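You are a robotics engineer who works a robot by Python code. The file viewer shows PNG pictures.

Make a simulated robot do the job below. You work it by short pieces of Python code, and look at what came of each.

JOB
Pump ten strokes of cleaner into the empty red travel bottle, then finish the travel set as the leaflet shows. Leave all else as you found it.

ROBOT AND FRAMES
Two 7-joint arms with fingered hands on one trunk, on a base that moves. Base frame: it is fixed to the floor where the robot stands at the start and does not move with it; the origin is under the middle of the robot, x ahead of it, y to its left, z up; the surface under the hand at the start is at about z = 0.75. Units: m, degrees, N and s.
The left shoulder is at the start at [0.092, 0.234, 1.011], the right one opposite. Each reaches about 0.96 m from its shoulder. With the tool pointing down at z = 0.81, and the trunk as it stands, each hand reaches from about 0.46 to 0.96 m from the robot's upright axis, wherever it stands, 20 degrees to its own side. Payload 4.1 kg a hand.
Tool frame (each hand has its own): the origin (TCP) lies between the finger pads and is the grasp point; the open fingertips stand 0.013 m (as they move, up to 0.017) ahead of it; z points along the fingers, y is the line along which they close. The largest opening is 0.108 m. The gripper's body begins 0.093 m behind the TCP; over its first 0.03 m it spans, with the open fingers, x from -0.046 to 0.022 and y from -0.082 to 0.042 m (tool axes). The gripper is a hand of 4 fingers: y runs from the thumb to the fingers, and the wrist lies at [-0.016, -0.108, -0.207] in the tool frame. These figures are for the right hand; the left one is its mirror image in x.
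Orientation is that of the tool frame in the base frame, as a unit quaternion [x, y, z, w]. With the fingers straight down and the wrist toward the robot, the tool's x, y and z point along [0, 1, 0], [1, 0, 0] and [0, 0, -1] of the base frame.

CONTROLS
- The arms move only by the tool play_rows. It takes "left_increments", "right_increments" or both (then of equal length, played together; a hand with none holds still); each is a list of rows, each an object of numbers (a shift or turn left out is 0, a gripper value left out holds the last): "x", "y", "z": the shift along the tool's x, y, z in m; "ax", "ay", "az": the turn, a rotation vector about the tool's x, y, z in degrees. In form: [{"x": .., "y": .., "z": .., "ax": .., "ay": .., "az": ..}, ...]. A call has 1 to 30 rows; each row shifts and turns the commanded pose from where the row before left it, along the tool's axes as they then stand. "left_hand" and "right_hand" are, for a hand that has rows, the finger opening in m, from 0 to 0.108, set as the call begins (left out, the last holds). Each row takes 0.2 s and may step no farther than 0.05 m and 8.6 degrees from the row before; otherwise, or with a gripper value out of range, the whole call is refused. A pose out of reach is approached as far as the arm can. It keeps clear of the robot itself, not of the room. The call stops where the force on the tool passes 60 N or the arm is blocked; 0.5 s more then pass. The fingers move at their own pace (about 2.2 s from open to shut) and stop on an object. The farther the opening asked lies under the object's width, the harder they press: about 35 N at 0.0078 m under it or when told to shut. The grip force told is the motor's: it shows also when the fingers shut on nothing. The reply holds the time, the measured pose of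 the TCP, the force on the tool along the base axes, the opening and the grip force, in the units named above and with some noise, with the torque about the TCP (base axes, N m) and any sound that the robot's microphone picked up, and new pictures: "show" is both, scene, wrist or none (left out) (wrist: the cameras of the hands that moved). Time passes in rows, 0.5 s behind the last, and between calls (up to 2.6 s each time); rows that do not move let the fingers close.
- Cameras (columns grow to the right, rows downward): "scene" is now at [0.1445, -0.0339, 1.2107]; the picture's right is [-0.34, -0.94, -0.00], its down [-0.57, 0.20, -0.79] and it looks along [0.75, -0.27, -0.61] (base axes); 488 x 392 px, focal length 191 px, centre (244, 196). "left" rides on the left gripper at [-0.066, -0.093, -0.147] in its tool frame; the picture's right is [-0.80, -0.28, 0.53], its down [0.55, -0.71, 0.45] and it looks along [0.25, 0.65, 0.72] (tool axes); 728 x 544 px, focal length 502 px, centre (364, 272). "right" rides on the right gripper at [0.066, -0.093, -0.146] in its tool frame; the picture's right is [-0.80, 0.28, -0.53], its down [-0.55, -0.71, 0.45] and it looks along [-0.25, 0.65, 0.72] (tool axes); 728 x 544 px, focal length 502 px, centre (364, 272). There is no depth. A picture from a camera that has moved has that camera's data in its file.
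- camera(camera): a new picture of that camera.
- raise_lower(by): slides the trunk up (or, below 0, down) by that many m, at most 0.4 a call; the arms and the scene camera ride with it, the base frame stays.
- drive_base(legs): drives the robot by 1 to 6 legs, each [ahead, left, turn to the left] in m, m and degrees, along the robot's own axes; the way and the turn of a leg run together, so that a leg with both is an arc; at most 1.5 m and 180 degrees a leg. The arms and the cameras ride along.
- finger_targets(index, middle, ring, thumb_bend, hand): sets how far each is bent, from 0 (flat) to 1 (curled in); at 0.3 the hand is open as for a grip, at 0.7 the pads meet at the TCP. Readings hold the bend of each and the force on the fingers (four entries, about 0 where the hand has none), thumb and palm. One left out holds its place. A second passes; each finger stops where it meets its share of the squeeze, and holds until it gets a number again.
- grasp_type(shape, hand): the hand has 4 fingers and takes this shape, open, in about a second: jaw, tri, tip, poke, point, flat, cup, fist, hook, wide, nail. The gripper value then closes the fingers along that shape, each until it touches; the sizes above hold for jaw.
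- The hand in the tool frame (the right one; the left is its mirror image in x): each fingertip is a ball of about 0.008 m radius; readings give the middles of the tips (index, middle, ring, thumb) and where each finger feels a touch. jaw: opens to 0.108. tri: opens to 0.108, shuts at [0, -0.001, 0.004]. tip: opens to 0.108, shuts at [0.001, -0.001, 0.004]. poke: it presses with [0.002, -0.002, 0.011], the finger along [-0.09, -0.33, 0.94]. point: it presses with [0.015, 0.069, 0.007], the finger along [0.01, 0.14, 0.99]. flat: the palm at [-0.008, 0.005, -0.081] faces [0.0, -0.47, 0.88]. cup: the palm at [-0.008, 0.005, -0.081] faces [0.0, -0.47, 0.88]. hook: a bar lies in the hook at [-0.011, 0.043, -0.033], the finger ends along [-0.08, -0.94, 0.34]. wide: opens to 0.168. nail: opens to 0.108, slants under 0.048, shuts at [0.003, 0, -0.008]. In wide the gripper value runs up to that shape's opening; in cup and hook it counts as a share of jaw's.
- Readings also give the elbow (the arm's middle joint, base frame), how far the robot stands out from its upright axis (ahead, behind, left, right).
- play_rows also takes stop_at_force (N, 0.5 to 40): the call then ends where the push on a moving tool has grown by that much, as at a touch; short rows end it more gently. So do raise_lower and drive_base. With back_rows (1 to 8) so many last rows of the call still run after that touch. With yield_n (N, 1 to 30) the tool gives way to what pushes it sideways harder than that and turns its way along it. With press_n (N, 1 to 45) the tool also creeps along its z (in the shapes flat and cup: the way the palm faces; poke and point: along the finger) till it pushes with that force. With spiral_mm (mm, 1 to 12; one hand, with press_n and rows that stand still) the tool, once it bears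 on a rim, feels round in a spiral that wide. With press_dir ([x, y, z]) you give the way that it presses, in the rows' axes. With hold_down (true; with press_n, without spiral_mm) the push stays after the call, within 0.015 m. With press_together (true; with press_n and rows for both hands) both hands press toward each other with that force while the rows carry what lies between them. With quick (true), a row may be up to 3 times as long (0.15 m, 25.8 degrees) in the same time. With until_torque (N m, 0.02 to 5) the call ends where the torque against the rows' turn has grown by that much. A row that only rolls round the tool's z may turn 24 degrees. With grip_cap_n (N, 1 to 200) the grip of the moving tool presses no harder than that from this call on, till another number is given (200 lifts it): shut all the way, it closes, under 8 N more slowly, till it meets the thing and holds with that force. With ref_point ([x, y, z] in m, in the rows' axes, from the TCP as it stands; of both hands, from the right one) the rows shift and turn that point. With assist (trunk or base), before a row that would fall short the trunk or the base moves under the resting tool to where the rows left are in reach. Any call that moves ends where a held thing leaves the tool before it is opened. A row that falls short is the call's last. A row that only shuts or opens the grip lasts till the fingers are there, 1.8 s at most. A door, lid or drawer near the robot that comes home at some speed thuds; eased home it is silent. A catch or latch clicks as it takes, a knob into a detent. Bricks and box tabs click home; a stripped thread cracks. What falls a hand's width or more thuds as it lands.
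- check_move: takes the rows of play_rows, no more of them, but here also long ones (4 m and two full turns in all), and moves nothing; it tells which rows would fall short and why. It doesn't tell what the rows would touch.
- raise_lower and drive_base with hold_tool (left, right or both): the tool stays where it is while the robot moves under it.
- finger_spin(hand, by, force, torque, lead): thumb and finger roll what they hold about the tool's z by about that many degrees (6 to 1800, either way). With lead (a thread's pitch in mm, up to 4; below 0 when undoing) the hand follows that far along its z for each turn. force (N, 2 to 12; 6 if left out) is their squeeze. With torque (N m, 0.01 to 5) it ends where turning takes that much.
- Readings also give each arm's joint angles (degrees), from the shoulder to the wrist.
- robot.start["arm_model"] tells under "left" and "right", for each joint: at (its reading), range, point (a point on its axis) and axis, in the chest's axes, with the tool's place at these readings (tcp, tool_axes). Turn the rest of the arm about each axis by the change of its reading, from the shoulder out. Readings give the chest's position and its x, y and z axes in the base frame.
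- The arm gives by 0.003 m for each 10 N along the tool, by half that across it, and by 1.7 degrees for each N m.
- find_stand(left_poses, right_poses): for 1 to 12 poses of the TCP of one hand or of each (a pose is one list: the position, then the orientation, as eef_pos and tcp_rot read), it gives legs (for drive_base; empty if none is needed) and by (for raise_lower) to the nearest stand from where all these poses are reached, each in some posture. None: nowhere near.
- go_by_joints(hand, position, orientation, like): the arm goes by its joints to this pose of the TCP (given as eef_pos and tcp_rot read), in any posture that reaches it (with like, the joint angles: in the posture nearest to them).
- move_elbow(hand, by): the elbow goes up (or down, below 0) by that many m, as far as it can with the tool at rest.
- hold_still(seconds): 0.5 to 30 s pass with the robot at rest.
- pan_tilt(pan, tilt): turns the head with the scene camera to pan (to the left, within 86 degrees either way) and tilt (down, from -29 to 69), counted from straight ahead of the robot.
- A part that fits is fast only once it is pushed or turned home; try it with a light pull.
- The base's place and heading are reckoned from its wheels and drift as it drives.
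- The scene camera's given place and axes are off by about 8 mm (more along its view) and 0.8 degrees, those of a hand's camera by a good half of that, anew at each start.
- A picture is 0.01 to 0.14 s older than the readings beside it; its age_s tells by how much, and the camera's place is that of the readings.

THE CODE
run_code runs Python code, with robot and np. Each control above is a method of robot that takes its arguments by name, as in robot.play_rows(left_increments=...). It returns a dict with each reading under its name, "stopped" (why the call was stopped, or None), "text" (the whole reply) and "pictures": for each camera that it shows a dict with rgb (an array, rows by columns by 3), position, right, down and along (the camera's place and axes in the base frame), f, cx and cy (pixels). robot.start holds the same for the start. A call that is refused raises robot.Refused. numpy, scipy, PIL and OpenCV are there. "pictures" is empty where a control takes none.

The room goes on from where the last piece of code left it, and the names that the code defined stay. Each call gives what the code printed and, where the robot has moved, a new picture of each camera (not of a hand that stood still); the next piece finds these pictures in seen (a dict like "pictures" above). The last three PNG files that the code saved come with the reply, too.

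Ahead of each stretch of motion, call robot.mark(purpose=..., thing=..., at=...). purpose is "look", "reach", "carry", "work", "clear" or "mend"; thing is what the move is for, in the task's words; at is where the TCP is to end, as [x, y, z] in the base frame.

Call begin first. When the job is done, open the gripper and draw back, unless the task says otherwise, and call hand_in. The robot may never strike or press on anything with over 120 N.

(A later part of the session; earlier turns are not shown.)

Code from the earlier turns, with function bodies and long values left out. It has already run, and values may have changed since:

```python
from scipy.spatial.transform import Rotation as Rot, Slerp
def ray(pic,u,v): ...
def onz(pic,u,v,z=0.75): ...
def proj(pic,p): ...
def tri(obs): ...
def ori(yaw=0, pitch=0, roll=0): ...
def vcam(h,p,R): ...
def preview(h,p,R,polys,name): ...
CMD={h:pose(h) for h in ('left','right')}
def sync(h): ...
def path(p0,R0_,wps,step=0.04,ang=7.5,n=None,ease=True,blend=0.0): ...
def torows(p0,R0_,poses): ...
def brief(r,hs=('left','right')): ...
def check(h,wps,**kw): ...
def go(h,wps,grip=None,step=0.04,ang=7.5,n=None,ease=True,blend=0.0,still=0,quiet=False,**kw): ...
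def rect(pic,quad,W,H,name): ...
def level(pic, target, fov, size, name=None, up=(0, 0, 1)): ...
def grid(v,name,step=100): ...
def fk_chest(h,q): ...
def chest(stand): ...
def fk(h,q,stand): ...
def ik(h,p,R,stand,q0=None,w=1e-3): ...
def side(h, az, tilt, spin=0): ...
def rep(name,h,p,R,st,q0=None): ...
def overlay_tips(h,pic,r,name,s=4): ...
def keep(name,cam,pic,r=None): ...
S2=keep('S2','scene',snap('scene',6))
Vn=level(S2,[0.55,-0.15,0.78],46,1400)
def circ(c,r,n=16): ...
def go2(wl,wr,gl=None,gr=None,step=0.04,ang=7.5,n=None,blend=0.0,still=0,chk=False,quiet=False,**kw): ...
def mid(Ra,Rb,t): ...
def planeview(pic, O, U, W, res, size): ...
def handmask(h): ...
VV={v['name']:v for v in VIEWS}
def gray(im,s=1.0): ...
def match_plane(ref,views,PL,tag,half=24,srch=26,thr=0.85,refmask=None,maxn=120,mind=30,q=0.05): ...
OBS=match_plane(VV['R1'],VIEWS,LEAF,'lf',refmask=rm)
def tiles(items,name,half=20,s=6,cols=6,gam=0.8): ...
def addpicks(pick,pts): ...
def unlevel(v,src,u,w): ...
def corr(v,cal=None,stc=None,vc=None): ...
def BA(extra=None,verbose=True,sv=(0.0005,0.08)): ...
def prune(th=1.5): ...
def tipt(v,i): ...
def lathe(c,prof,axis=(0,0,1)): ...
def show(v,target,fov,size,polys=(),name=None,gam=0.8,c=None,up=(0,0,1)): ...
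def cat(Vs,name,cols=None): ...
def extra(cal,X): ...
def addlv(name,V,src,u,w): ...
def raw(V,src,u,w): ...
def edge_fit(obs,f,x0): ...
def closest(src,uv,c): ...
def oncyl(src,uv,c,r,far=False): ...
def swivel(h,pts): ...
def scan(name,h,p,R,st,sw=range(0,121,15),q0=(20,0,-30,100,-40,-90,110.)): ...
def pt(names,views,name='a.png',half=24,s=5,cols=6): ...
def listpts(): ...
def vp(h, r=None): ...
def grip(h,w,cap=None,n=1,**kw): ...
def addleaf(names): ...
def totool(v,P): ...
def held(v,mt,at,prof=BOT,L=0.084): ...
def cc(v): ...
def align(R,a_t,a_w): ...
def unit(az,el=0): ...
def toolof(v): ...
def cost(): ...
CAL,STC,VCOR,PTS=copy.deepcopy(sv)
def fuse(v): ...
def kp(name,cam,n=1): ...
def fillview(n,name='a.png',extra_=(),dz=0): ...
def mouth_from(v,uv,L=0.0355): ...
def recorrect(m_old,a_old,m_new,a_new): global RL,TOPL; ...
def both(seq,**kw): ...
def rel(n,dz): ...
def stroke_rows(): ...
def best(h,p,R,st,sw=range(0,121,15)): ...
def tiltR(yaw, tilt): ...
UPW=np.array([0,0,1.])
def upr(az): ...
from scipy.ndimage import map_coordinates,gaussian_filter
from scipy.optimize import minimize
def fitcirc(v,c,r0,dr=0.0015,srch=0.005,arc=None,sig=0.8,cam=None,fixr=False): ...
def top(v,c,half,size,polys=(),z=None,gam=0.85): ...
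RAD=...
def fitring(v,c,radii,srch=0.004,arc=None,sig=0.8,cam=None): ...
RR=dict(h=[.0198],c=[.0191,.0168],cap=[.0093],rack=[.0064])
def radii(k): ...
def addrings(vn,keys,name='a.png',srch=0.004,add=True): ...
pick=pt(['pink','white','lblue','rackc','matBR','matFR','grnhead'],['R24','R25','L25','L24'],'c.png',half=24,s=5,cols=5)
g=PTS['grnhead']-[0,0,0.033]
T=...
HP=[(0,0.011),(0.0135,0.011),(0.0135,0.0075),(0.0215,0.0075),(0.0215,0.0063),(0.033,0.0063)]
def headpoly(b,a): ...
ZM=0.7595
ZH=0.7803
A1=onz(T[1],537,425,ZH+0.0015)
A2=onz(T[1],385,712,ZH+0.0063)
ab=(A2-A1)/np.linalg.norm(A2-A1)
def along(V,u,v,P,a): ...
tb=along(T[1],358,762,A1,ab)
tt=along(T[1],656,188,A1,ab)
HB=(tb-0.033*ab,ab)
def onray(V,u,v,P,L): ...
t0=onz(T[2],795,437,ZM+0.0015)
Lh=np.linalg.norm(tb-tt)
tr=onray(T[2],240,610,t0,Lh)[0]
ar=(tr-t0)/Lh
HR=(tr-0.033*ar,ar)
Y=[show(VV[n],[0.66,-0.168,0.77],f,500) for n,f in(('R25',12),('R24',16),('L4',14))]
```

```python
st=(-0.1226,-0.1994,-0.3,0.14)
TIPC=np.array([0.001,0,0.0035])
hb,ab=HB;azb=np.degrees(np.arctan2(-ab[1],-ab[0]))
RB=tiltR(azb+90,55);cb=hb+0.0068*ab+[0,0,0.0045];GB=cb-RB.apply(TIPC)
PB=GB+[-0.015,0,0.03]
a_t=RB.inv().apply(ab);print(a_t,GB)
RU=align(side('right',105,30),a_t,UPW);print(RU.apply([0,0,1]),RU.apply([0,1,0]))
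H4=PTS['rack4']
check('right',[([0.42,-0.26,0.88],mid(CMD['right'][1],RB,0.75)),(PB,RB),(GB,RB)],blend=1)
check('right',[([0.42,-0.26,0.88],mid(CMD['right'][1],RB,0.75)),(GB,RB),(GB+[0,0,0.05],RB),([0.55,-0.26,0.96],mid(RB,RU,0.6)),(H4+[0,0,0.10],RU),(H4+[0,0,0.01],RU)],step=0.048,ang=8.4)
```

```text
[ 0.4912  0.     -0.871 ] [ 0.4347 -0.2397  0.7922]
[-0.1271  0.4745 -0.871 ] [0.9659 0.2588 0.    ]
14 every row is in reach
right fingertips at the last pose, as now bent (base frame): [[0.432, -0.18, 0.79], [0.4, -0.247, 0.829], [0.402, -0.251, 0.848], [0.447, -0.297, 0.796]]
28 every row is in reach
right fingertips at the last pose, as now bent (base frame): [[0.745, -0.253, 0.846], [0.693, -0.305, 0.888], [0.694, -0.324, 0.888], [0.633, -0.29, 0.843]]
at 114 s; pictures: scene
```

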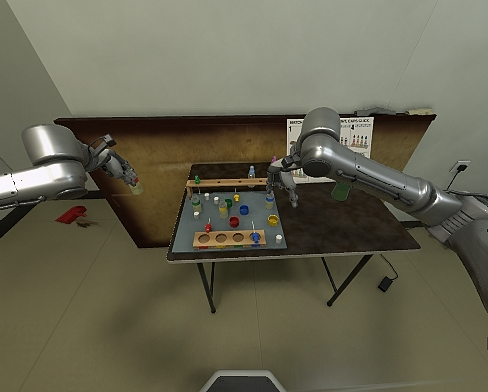

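```python
robot.mark(purpose='mend',thing='blue spray head lying across the blue pocket',at=GB.tolist())
PB=GB+[-0.008,0,0.02]
r=go('right',[([0.425,-0.26,0.87],mid(CMD['right'][1],RB,0.75)),(PB,RB)],grip=0.036,blend=1)
print(r['right_fingertips'])
kp('R26','right');kp('S26','scene')
def tipspoly(v,ii=(0,3)):
    c=corr(v);out=[]
    for i in ii:
        t=tipt(v,i);out+=lathe(t,[(0,0.008)],t-c['position'])
    return out
cat([show(VV['R26'],cb+[0,0,0.005],36,900,headpoly(*HB)+tipspoly(VV['R26'])+[circ(PTS['hblu'],0.0198,36),circ(PTS['hgrn'],0.0198,36)])],'a.png')
```

```text
right p [ 0.4261 -0.2408  0.8133] z [ 0.816  0.082 -0.572] y [-0.101  0.995 -0.001] F [0.6, 0.7, 0.4] T [0.02, -0.04, -0.01] w 0.0355 g 0.1 ff [0.0, 0.0, 0.0, 0.0, 0.2, 0.0] J [36.2, 48.8, -71.5, 128.2, -1.7, -41.3, -8.4]
   left_touch : [[-0.0065, 0.0133, 0.0029], [0.0077, 0.014, 0.0045], None, [0.0009, -0.0155, 0.0027]]
   right joints allow a turn about the tool's z of : [70.0, -200.0]
   err mm [-0.6 -1.1  1.1] deg [-0.04 -0.08 -0.03]
[[0.0, 0.0259, 0.0041], [-0.01, -0.0044, -0.0505], [-0.027, -0.0082, -0.0602], [-0.0015, -0.0263, 0.0029]]
at 117 s; pictures: scene, right, a.png
```

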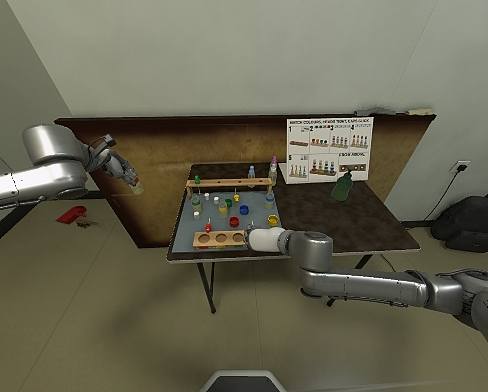

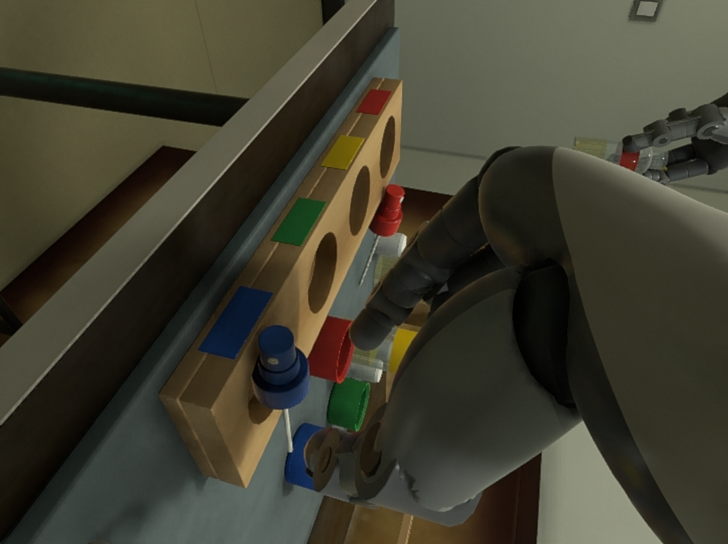

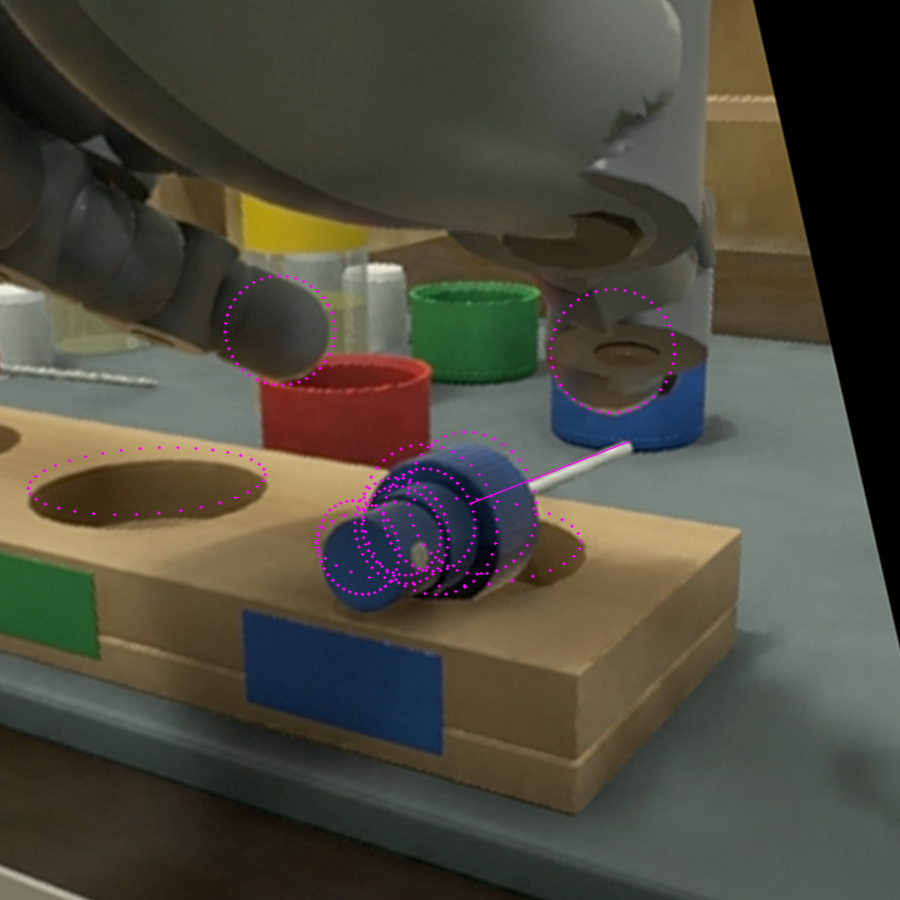

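```python
v=VV['R26'];pl=[]
for k in('hred','hyel','hgrn'):
    c,s=fitring(v,PTS[k]-[0,0,0.0018],[.0198],0.005);print(k,((c-PTS[k])*1000).round(1),s);OBS[k]['R26']=proj(corr(v),c);pl.append(circ(c,.0198,36))
for k in('cgrn','cred'):
    c,s=fitring(v,PTS[k]-[0,0,0.0012],[.0191,.0168],0.005);print(k,((c-PTS[k])*1000).round(1),s);pl.append(circ(c,.0191,36))
cat([show(v,[0.47,-0.15,0.78],40,1200,pl)],'a.png')
sd=BA(extra,verbose=False);print([PTS[k] for k in('hred','hyel','hgrn','hblu','cred','cgrn')],VCOR['R26']*1000)
```

```text
hred [-3.  -3.  -1.8] 5.420147524168995
hyel [-3.2 -3.4 -1.8] 5.651595455949357
hgrn [-1.3 -1.4 -1.8] 5.873867111519796
cgrn [ 7.3  6.3 -1.2] 2.5897264366216532
cred [-4.4 -3.4 -1.2] 3.101687050158533
scene [-0.7   0.75  3.48  0.62 -0.03 -0.36] +- [1.29 1.31 1.01 0.1  0.09 0.07]
left [-4.07  2.72  4.17 -0.12 -0.29 -0.04] +- [0.56 0.57 0.72 0.1  0.1  0.07]
right [ 5.67 -3.35 -1.54  0.28 -0.45 -0.38] +- [0.53 0.66 0.7  0.1  0.08 0.06]
stand 0 [-2.79 -6.26 -0.19]
stand 1 [-0.74 -0.19 -0.09]
[array([ 0.4286, -0.059 ,  0.7782]), array([ 0.4318, -0.1191,  0.7785]), array([ 0.4349, -0.1793,  0.7787]), array([ 0.438 , -0.239 ,  0.7785]), array([ 0.5116, -0.1625,  0.7841]), array([ 0.6166, -0.1301,  0.782 ])] [ 0.2648  0.1018  0.1504 -0.6342  0.5397  0.1829]
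at 117 s; pictures: a.png
```

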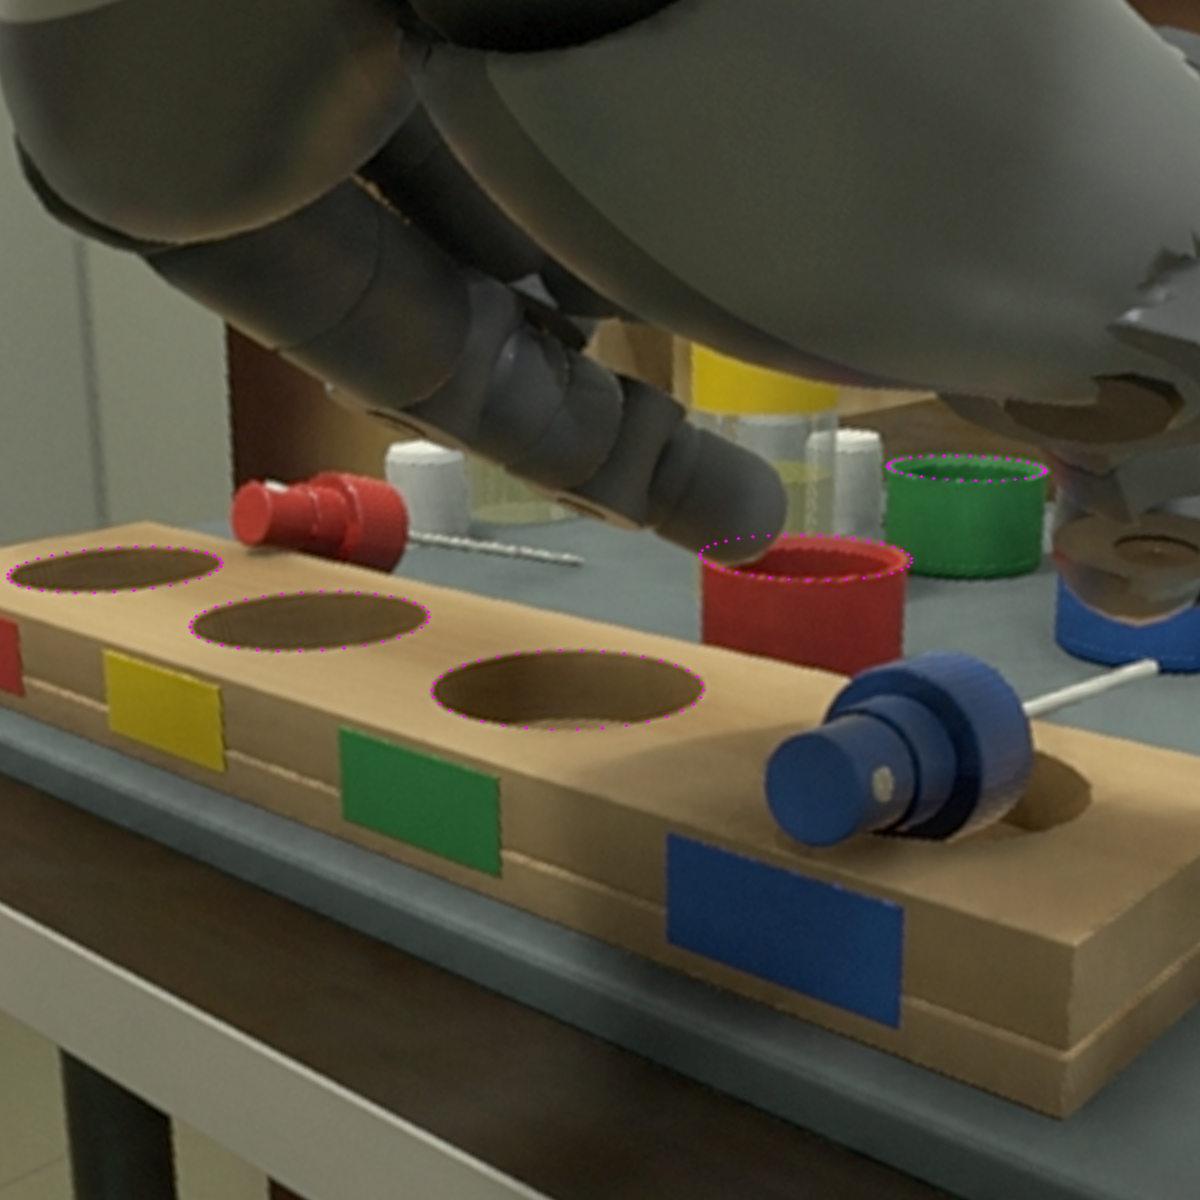

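```python
ZH=0.7785;HB=(HB[0]+[0,0,-0.002],HB[1]);hb,ab=HB
cat([show(VV['R26'],cb,24,700,headpoly(*HB)),show(VV['R25'],[0.455,-0.238,0.783],24,700,headpoly(*HB))],'a.png')
def off(h,v):
    # where the tool really is (fused) less where it was commanded
    return v['tool'][0]-CMD[h][0]
print(off('right',VV['R26']))
TIPC=np.array([0.0,0,0.0035])
cb=hb+0.0068*ab;cb[2]=ZH+0.008+0.0008
GB=cb-RB.apply(TIPC)-off('right',VV['R26'])*0.7
r=go('right',[(GB,RB)],step=0.01,stop_at_force=2.0,still=1)
kp('R27','right');print(r['right_fingertips'])
cat([show(VV['R27'],cb,30,900,headpoly(*HB)+tipspoly(VV['R27']))],'b.png')
```

```text
[ 0.0004 -0.0019  0.0012]
STOPPED: stopped in row 5 (right hand): the force on the tool changed by as much as was asked; the commanded pose now lies on the row's line, as far along as the tool got
right p [ 0.4334 -0.2395  0.7895] z [ 0.815  0.084 -0.574] y [-0.102  0.995  0.001] F [0.8, 0.4, 0.9] T [0.07, 0.02, 0.01] w 0.0354 g 0.0 ff [0.5, 0.1, 0.0, 0.0, 0.0, 0.0] J [34.4, 47.3, -71.3, 124.3, -3.2, -38.4, -8.9]
   left_touch : [[-0.0072, 0.0137, 0.0033], [0.0072, 0.0143, 0.0049], None, [0.0012, -0.0144, 0.0025]]
   right_touch : [[0.0029, 0.0285, 0.0135], None, None, None]
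   right joints allow a turn about the tool's z of : [70.0, -230.0]
   stopped in row 5 (right hand) : the force on the tool changed by as much as was asked; the commanded pose now lies on the row's line, as far along as the tool got
   err mm [-0.4 -1.   1. ] deg [0.06 0.03 0.03]
[[-0.0001, 0.0249, 0.0037], [-0.01, -0.0044, -0.0505], [-0.027, -0.0082, -0.0602], [-0.0015, -0.0263, 0.0029]]
at 119 s; pictures: scene, right, a.png, b.png
```

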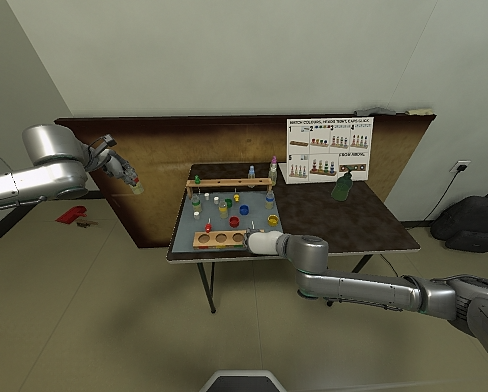

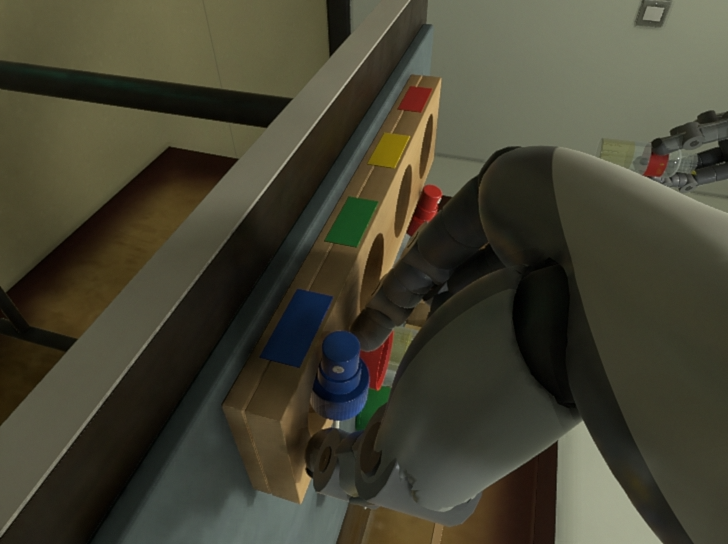

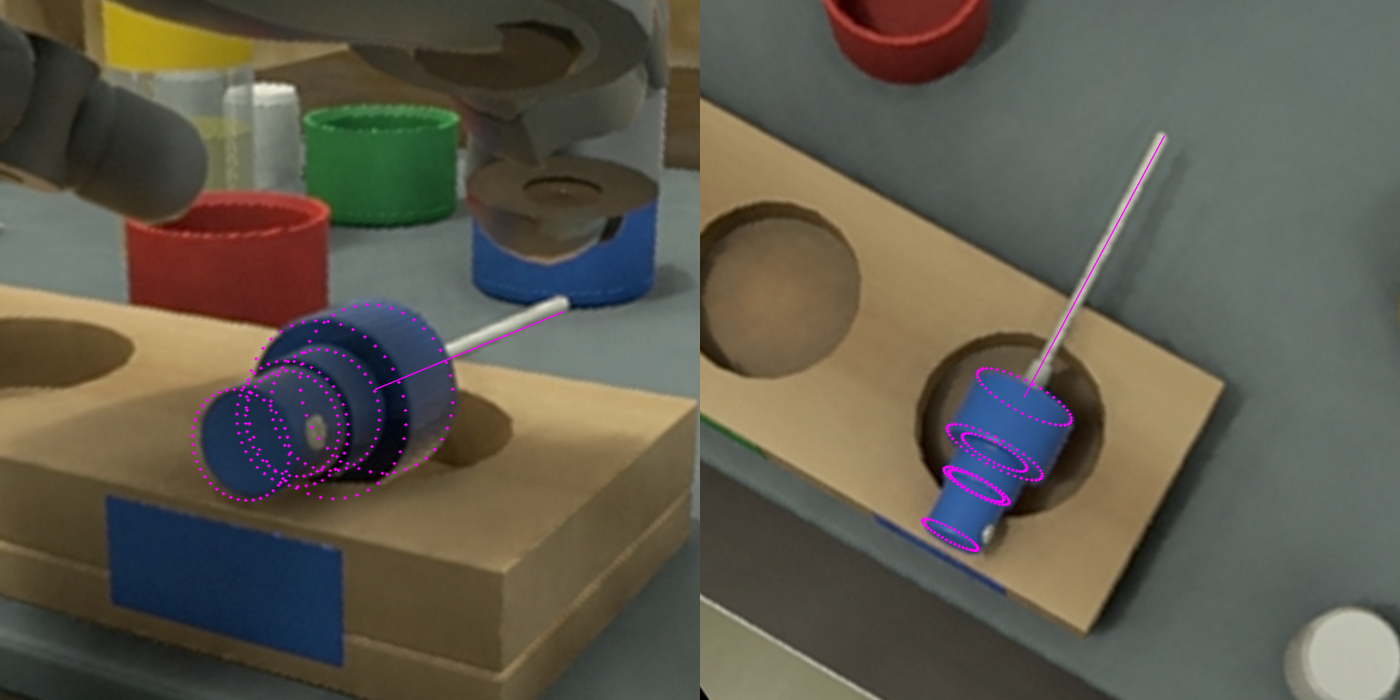

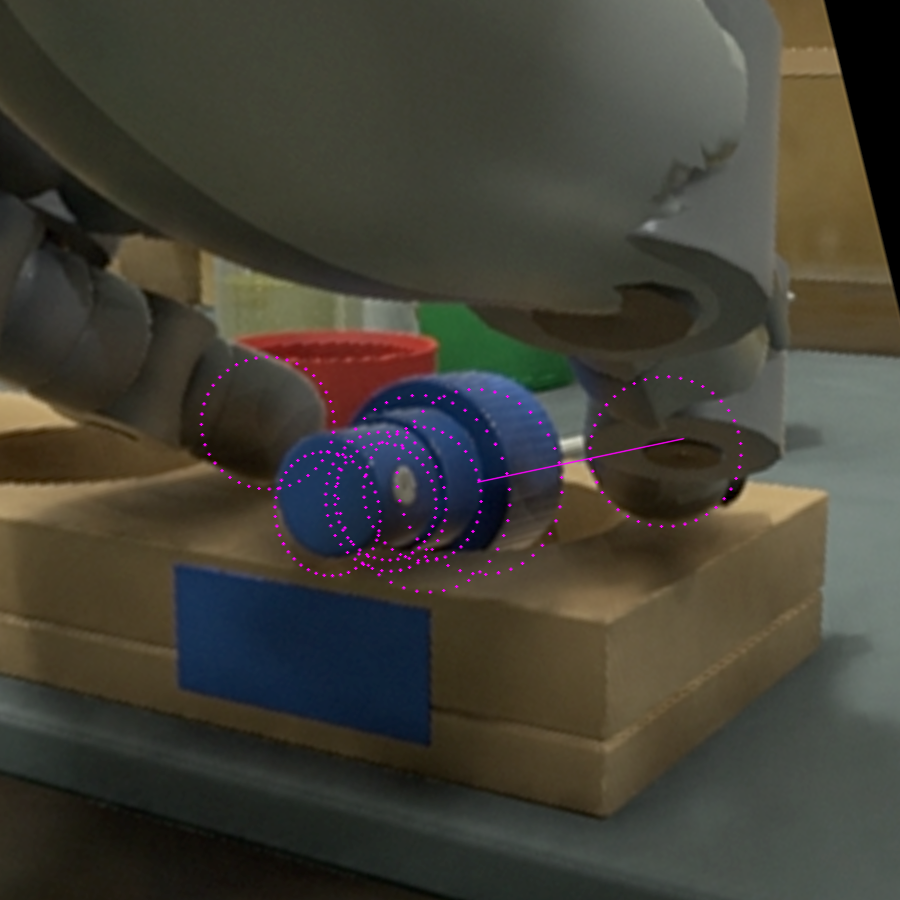

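```python
r=grip('right',0.0,cap=6,n=2)
kp('R28','right')
if 0.014<r['right_grip_width']<0.026:
    r=go('right',[(CMD['right'][0]+[0,0,0.035],None)],step=0.015);print(r['right_fingertips'],r.get('right_touch'))
kp('R29','right');kp('S29','scene')
cat([show(VV['R28'],cb,30,750),show(VV['R29'],cb+[0.01,0,0.035],34,750)],'b.png')
```

```text
right p [ 0.4333 -0.2395  0.7898] z [ 0.815  0.084 -0.574] y [-0.102  0.995  0.001] F [0.0, -0.3, 1.0] T [0.03, -0.01, 0.02] w 0.015 g 6.0 ff [5.6, 0.0, 0.0, 0.1, 5.4, 0.1] J [34.4, 47.3, -71.3, 124.4, -3.2, -38.4, -8.9]
   left_mean force : [-0.08, -0.03, -0.27]
   left_touch : [[-0.0067, 0.0135, 0.0032], [0.0069, 0.0138, 0.0045], None, [0.001, -0.0161, 0.0035]]
   right_mean force : [0.17, -0.02, 0.81]
   right_touch : [[0.001, 0.0084, 0.0052], None, None, [0.0016, -0.0123, 0.0033]]
   right joints allow a turn about the tool's z of : [70.0, -230.0]
   tips [[-0.0001, 0.0153, 0.0048], [-0.0089, -0.0039, -0.0571], [-0.0277, -0.007, -0.0659], [-0.0009, -0.018, 0.003]]
right p [ 0.4328 -0.2378  0.8242] z [ 0.815  0.084 -0.574] y [-0.102  0.995  0.001] F [-0.5, 0.0, 0.2] T [0.0, 0.02, 0.01] w 0.0161 g 6.2 ff [5.9, 0.1, 0.0, 0.0, 5.3, 0.0] J [38.0, 49.0, -71.2, 128.7, 0.3, -42.1, -8.4]
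   left_touch : [[-0.0061, 0.0129, 0.0027], [0.0074, 0.0141, 0.0051], None, [0.0005, -0.0163, 0.0029]]
   right_touch : [[0.0008, 0.0097, 0.0052], None, None, [0.0016, -0.0114, 0.0038]]
   right joints allow a turn about the tool's z of : [70.0, -230.0]
   err mm [-0.6  1.7 -0.3] deg [0. 0. 0.]
[[-0.0001, 0.0153, 0.0048], [-0.009, -0.0036, -0.0622], [-0.0268, -0.0053, -0.0717], [-0.0003, -0.0166, 0.0034]] [[0.0008, 0.0097, 0.0052], None, None, [0.0016, -0.0114, 0.0038]]
at 122 s; pictures: scene, right, b.png
```

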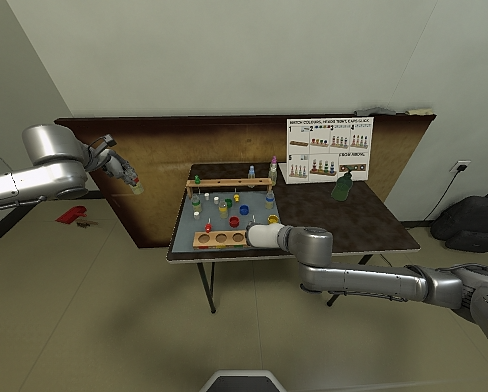

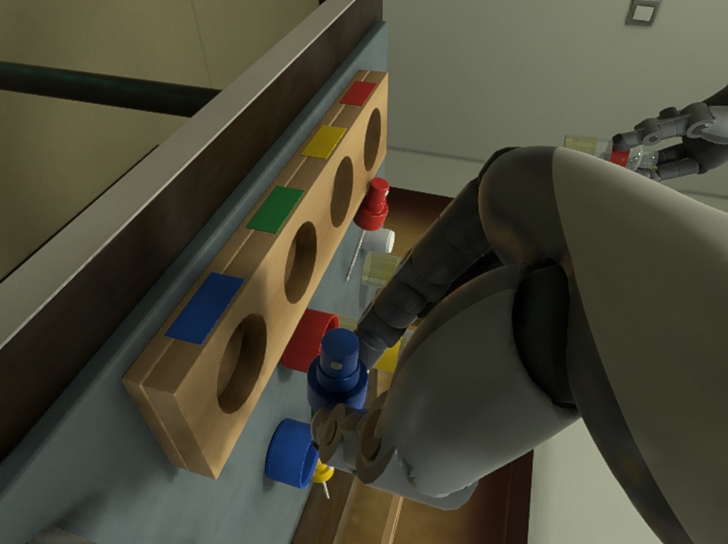

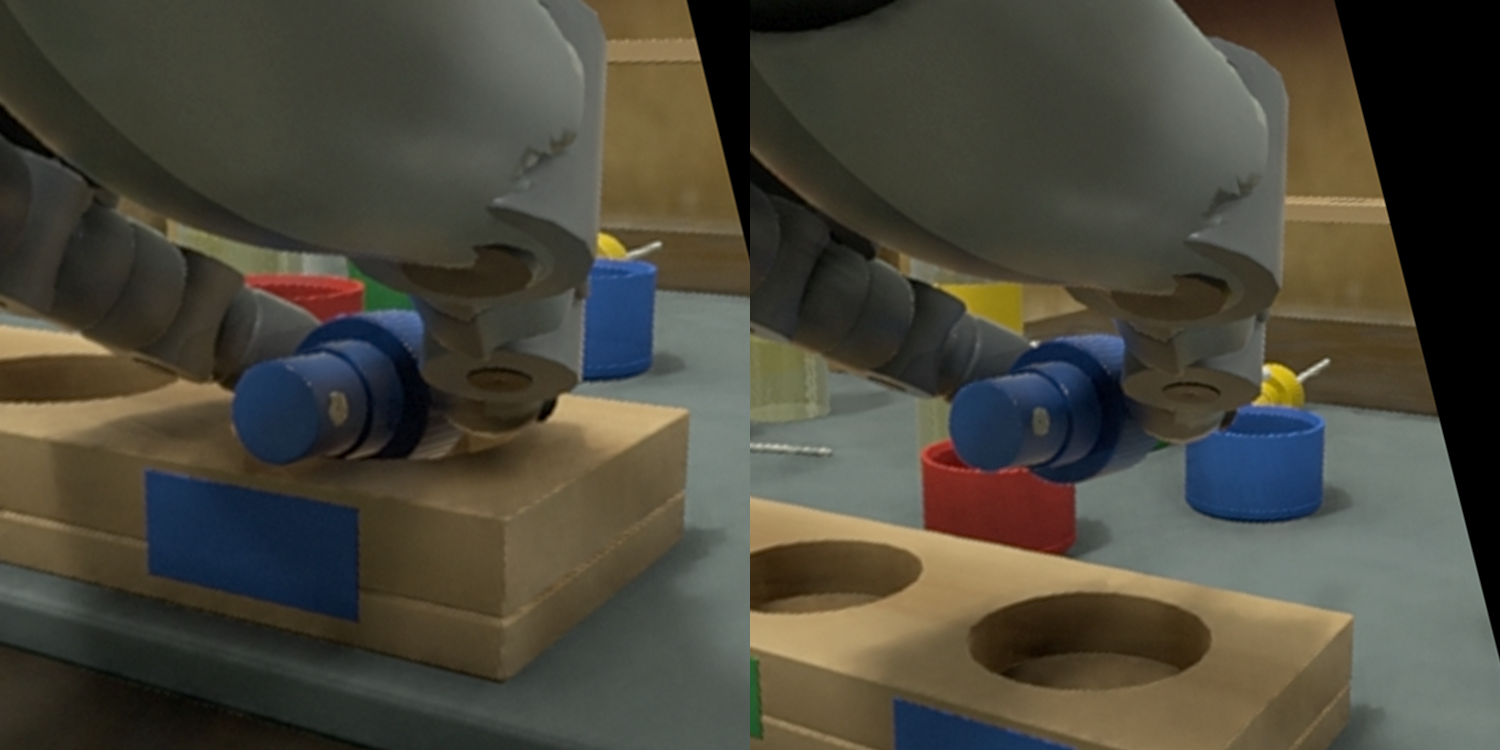

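```python
def toolcam(v):
    c=corr(v,stc=np.zeros(3),vc=np.zeros(6));p,R=v['tool'];d=dict(v)
    d.update(position=R.inv().apply(c['position']-p),**{k:R.inv().apply(c[k]) for k in('right','down','along')});return d
def outline(cam,b,a,segs,n=40):
    # segs: (h0,h1,r,show lower rim,show upper rim); gives points and outward normals of visible edges (no self-occlusion test but by wider segments)
    a=a/np.linalg.norm(a);w=cam['position']-b;w=w-a*(w@a);w/=np.linalg.norm(w);u=np.cross(a,w);P=[];N=[]
    t=np.linspace(0,2*np.pi,n,endpoint=False);D=np.outer(np.cos(t),w)+np.outer(np.sin(t),u)
    for h0,h1,r,lo,up in segs:
        if up:P.append(b+a*h1+r*D);N.append(D)
        if lo:m=np.cos(t)>0;P.append((b+a*h0+r*D)[m]);N.append(D[m]*0.5-a)
        k=max(3,int((h1-h0)/0.002));hs=np.linspace(h0,h1,k+2)[1:-1]
        for s in(1,-1):P.append(b+np.outer(hs,a)+s*r*u);N.append(np.tile(s*u,(k,1)))
    P=np.vstack(P);N=np.vstack(N);ok=np.ones(len(P),bool)
    for f in np.linspace(0.001,0.05,50):
        d=cam['position']-P;Q=P+d/np.linalg.norm(d,axis=1)[:,None]*f-b;h=Q@a;rr=np.linalg.norm(Q-np.outer(h,a),axis=1)
        for h0,h1,r,_,_ in segs: ok&=~((h>h0+2e-4)&(h<h1-2e-4)&(rr<r-3e-4))
    return P[ok],N[ok]
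HSEG=[(0,0.0135,0.011,1,1),(0.0135,0.0215,0.0075,0,1),(0.0215,0.033,0.0063,0,1),(-0.069,-0.004,0.0014,0,0)]
def fitbody(views,b0,a0,segs,sp=0.002,sa=5,piv=0.007,sig=0.8,gam=0.7,starts=12,seed=0):
    a0=a0/np.linalg.norm(a0);e1=np.cross(a0,[0.1,1,0.2]);e1/=np.linalg.norm(e1);e2=np.cross(a0,e1);D=[]
    for cam in views:
        im=gaussian_filter(255*(cam['rgb']/255.)**gam,(sig,sig,0));P,N=outline(cam,b0,a0,segs);D.append((cam,im,P-(b0+piv*a0),N))
    def unp(x):
        Rr=Rot.from_rotvec(np.radians(x[3]*e1+x[4]*e2));return b0+piv*a0+x[:3]*1e-3,Rr
    sp=np.broadcast_to(sp,3)
    def f(x):
        c,Rr=unp(x);s=0
        for cam,im,P,N in D:
            Q=c+Rr.apply(P);q=proj(cam,Q);n=proj(cam,Q+1e-4*Rr.apply(N))-q;n/=np.linalg.norm(n,axis=1)[:,None]+1e-12;q=q-.5
            g=[np.stack([map_coordinates(im[...,k],[(q+e*n)[:,1],(q+e*n)[:,0]],order=1,mode='nearest') for k in range(3)],-1) for e in(.8,-.8)]
            s+=np.sqrt(np.linalg.norm(g[0]-g[1],axis=1)).mean()
        return -s*6+0.25*(((x[:3]*1e-3/sp)**2).sum()+((x[3:]/sa)**2).sum())
    rng=np.random.default_rng(seed);sc=np.r_[sp*1e3,sa,sa];X=rng.normal(size=(1500,5))*sc*0.8;X[0]=0;v=np.array([f(x) for x in X])
    res=[minimize(f,x,method='Nelder-Mead',options=dict(initial_simplex=x+np.vstack([np.zeros(5),np.diag([.4,.4,.4,1,1])]),xatol=0.01,fatol=1e-3)) for x in X[v.argsort()[:starts]]]
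    s=min(res,key=lambda r:r.fun);c,Rr=unp(s.x);a=Rr.apply(a0);print('fit',s.x.round(2),round(s.fun,2),np.sort([r.fun for r in res]).round(1)[:5]);return c-piv*a,a
def showfit(cam,b,a,segs,fov,size=700,up=(0,0,1),at=0.01,ex=()):
    P,N=outline(cam,b,a,segs);return show(None,b+a*at,fov,size,[np.vstack([P]*2)]+list(ex),c=cam,up=up,gam=0.65)
c27=toolcam(VV['R27']);p27,R27=VV['R27']['tool'];b0=R27.inv().apply(HB[0]+[0,0,0.002]-p27);a0=R27.inv().apply(HB[1]);print(b0,a0)
b27,a27=fitbody([c27],b0,a0,HSEG,sp=0.001);print(b27,a27)
c29=toolcam(VV['R29']);b29,a29=fitbody([c29],b27,a27,HSEG[:3],sp=0.001);print(b29,a29,'collar',b29+0.0068*a29,'tip',b29-0.069*a29,b27-0.069*a27)
upt=R27.inv().apply([0,0,1])
cat([showfit(c27,b27,a27,HSEG,20,up=upt),showfit(c29,b29,a29,HSEG,20,up=upt)],'a.png')
```

```text
[-0.0008 -0.0002  0.0115] [ 0.4913  0.0004 -0.871 ]
fit [-0.04 -0.12  0.19  0.66  0.06] -28.12 [-28.1 -28.1 -28.1 -28.1 -28.1]
[-0.0008 -0.0004  0.0117] [ 0.494   0.0115 -0.8694]
fit [ 0.52 -0.04  0.29  2.11 -0.28] -30.42 [-30.4 -30.4 -30.4 -30.4 -30.4]
[-0.0003 -0.0007  0.0119] [ 0.4951  0.0486 -0.8675] collar [ 0.0031 -0.0004  0.006 ] tip [-0.0345 -0.0041  0.0718] [-0.0349 -0.0012  0.0716]
at 122 s; pictures: a.png
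```

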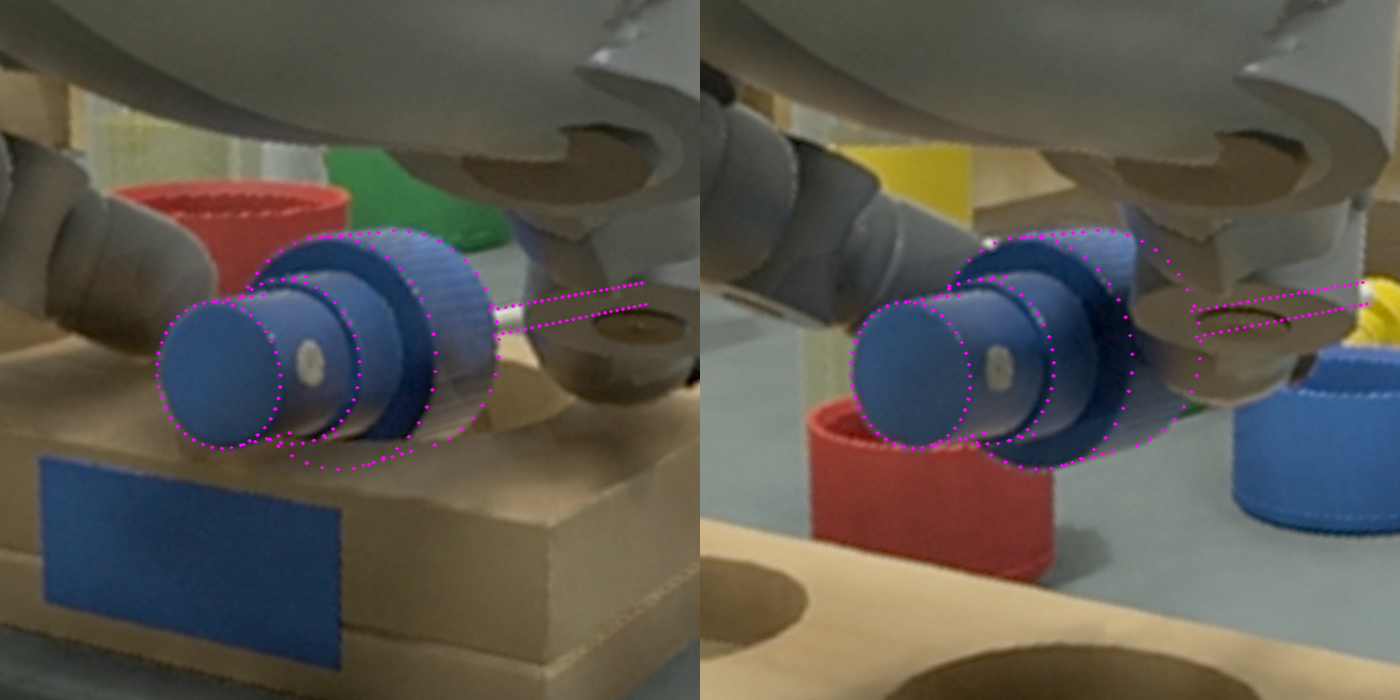

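```python
RU=align(side('right',105,30),a29,UPW);tipt_=b29-0.069*a29;H4=PTS['rack4'].copy()
PU=H4+[0,0,0.008]-RU.apply(tipt_)
wps=[([0.47,-0.25,0.90],mid(CMD['right'][1],RU,0.25)),([0.60,-0.28,0.95],mid(CMD['right'][1],RU,0.75)),(PU+[0,0,0.015],RU),(PU,RU)]
r=check('right',wps,blend=1)
if 'every row' in r['text']:
    robot.mark(purpose='mend',thing='blue spray head into the rack, out of the pocket',at=(PU-[0,0,0.075]).tolist())
    r=go('right',wps,blend=1,still=1)
    kp('R30','right');kp('S30','scene')
    c30=toolcam(VV['R30']);b30,a30=fitbody([c30],b29,a29,HSEG[:3],sp=0.0007,sa=3);p,R=VV['R30']['tool'];bw,aw=p+R.apply(b30),R.apply(a30);print(bw,aw,bw-0.069*aw-H4)
    pl=headpoly(bw,aw)[-1:]+[circ(H4,0.0064,36),circ(PTS['rack3'],0.0064,36)]
    cat([show(VV['R30'],H4+[0,0.02,0.03],50,750,pl),show(VV['S30'],H4+[0,0,0.03],12,750,[H4[None],(bw-0.069*aw)[None],PTS['rack3'][None]])],'a.png')
```

```text
17 every row is in reach
right fingertips at the last pose, as now bent (base frame): [[0.704, -0.27, 0.922], [0.694, -0.315, 0.975], [0.698, -0.335, 0.973], [0.673, -0.279, 0.922]]
right p [ 0.6892 -0.2762  0.9244] z [-0.082  0.491 -0.867] y [0.965 0.258 0.055] F [-0.4, -0.4, -0.1] T [-0.02, -0.02, 0.02] w 0.0161 g 5.7 ff [5.3, 0.1, 0.0, 0.1, 5.1, 0.0] J [62.0, 35.5, -43.0, 78.2, 68.3, -55.9, 38.0]
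   left_touch : [[-0.0068, 0.0132, 0.0034], [0.0068, 0.0144, 0.0049], None, [0.0007, -0.0158, 0.003]]
   right_touch : [[0.0015, 0.0097, 0.0049], None, None, [0.0024, -0.0111, 0.0044]]
   right joints allow a turn about the tool's z of : [100.0, -50.0]
   err mm [-0.3  0.4 -0.4] deg [ 0.06 -0.36 -0.03]
fit [ 0.66 -0.27 -0.13 -0.31 -0.13] -35.57 [-35.6 -35.6 -35.6 -35.6 -35.6]
[ 0.6872 -0.2698  0.9151] [-0.0097 -0.005   0.9999] [0.0001 0.0017 0.0089]
at 126 s; pictures: scene, right, a.png
```

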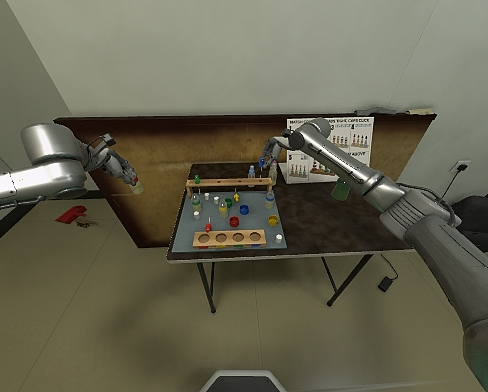

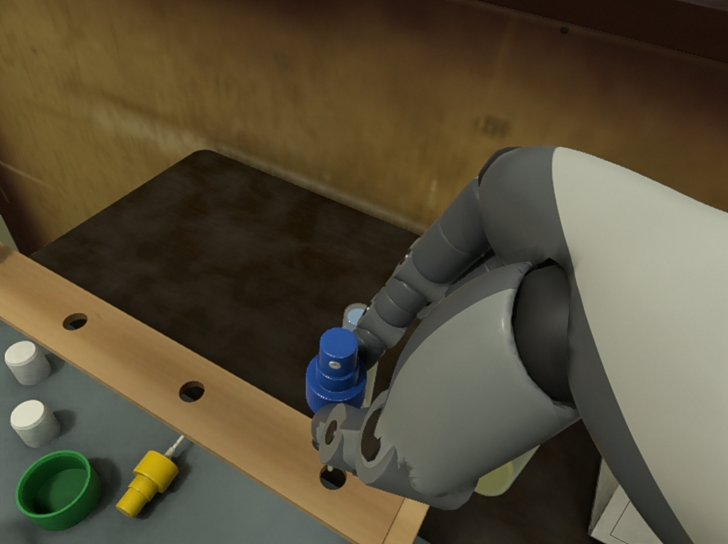

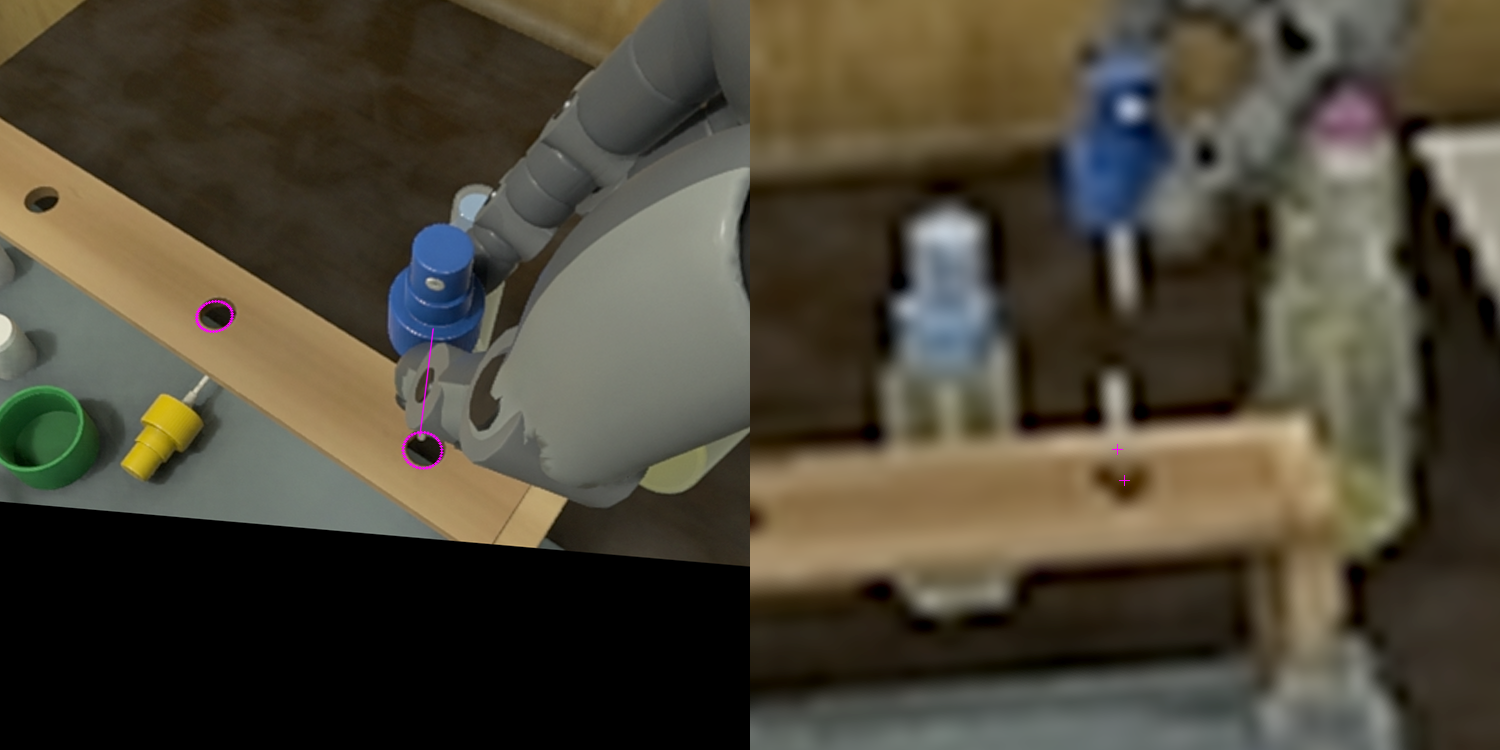

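```python
p0=CMD['right'][0]+[0,-0.001,0]
r=go('right',[(p0-[0,0,0.02],None),(p0-[0,0,0.064],None)],step=0.015)
r=go('right',[(p0-[0,0,0.0745],None)],step=0.005,stop_at_force=2)
kp('R31','right')
robot.mark(purpose='clear',thing='blue spray head in the rack',at=(CMD['right'][0]+[0,-0.02,0.06]).tolist())
r=grip('right',0.038,n=1)
kp('R32','right')
cat([show(VV['R31'],H4+[0,0,0.01],34,750),show(VV['R32'],H4+[0,0,0.01],34,750)],'a.png')
```

```text
right p [ 0.6915 -0.2779  0.8609] z [-0.082  0.491 -0.867] y [0.965 0.258 0.055] F [-0.5, 0.3, -0.3] T [-0.02, 0.02, -0.02] w 0.0161 g 5.7 ff [5.4, 0.1, 0.0, 0.1, 5.0, 0.1] J [58.3, 33.6, -45.3, 75.0, 67.2, -50.3, 34.9]
   left_touch : [[-0.007, 0.0133, 0.004], [0.0072, 0.014, 0.0043], None, [0.0014, -0.0158, 0.0032]]
   right_touch : [[0.001, 0.0097, 0.0054], None, None, [0.0019, -0.0105, 0.0039]]
   right joints allow a turn about the tool's z of : [90.0, -50.0]
   err mm [ 2.  -0.3  0.1] deg [ 0.06 -0.36 -0.03]
STOPPED: stopped in row 4 (right hand): the force on the tool changed by as much as was asked; the commanded pose now lies on the row's line, as far along as the tool got
right p [ 0.6911 -0.2772  0.8519] z [-0.082  0.491 -0.867] y [0.965 0.258 0.055] F [0.4, -0.1, 1.5] T [0.0, -0.01, -0.02] w 0.0149 g 6.7 ff [5.8, 0.0, 0.0, 0.0, 6.6, 0.1] J [58.0, 33.0, -45.5, 74.0, 67.2, -49.7, 34.1]
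   left_touch : [[-0.0074, 0.0128, 0.0033], [0.0065, 0.0148, 0.0045], None, [0.0014, -0.0158, 0.0027]]
   right_touch : [[0.0016, 0.009, 0.0043], None, None, [-0.0006, -0.0129, 0.0055]]
   right joints allow a turn about the tool's z of : [90.0, -50.0]
   stopped in row 4 (right hand) : the force on the tool changed by as much as was asked; the commanded pose now lies on the row's line, as far along as the tool got
   err mm [1.6 0.4 1.6] deg [ 0.06 -0.36 -0.03]
right p [ 0.6918 -0.2774  0.8519] z [-0.082  0.491 -0.867] y [0.965 0.258 0.055] F [0.4, 0.3, -1.3] T [-0.04, -0.02, 0.0] w 0.0373 g 0.1 ff [0.0, 0.0, 0.0, 0.0, 0.0, 0.0] J [57.8, 33.1, -45.5, 74.2, 67.0, -49.6, 34.2]
   left_mean force : [-0.02, 0.02, -0.09]
   left_touch : [[-0.007, 0.0129, 0.0022], [0.0066, 0.0134, 0.0051], None, [0.0008, -0.0162, 0.0031]]
   right_mean force : [0.36, -0.01, 0.71]
   right joints allow a turn about the tool's z of : [90.0, -50.0]
   tips [[-0.0003, 0.0269, 0.0052], [-0.0086, -0.0038, -0.0525], [-0.0272, -0.0074, -0.0605], [-0.002, -0.0268, 0.0028]]
at 132 s; pictures: scene, right, a.png
```

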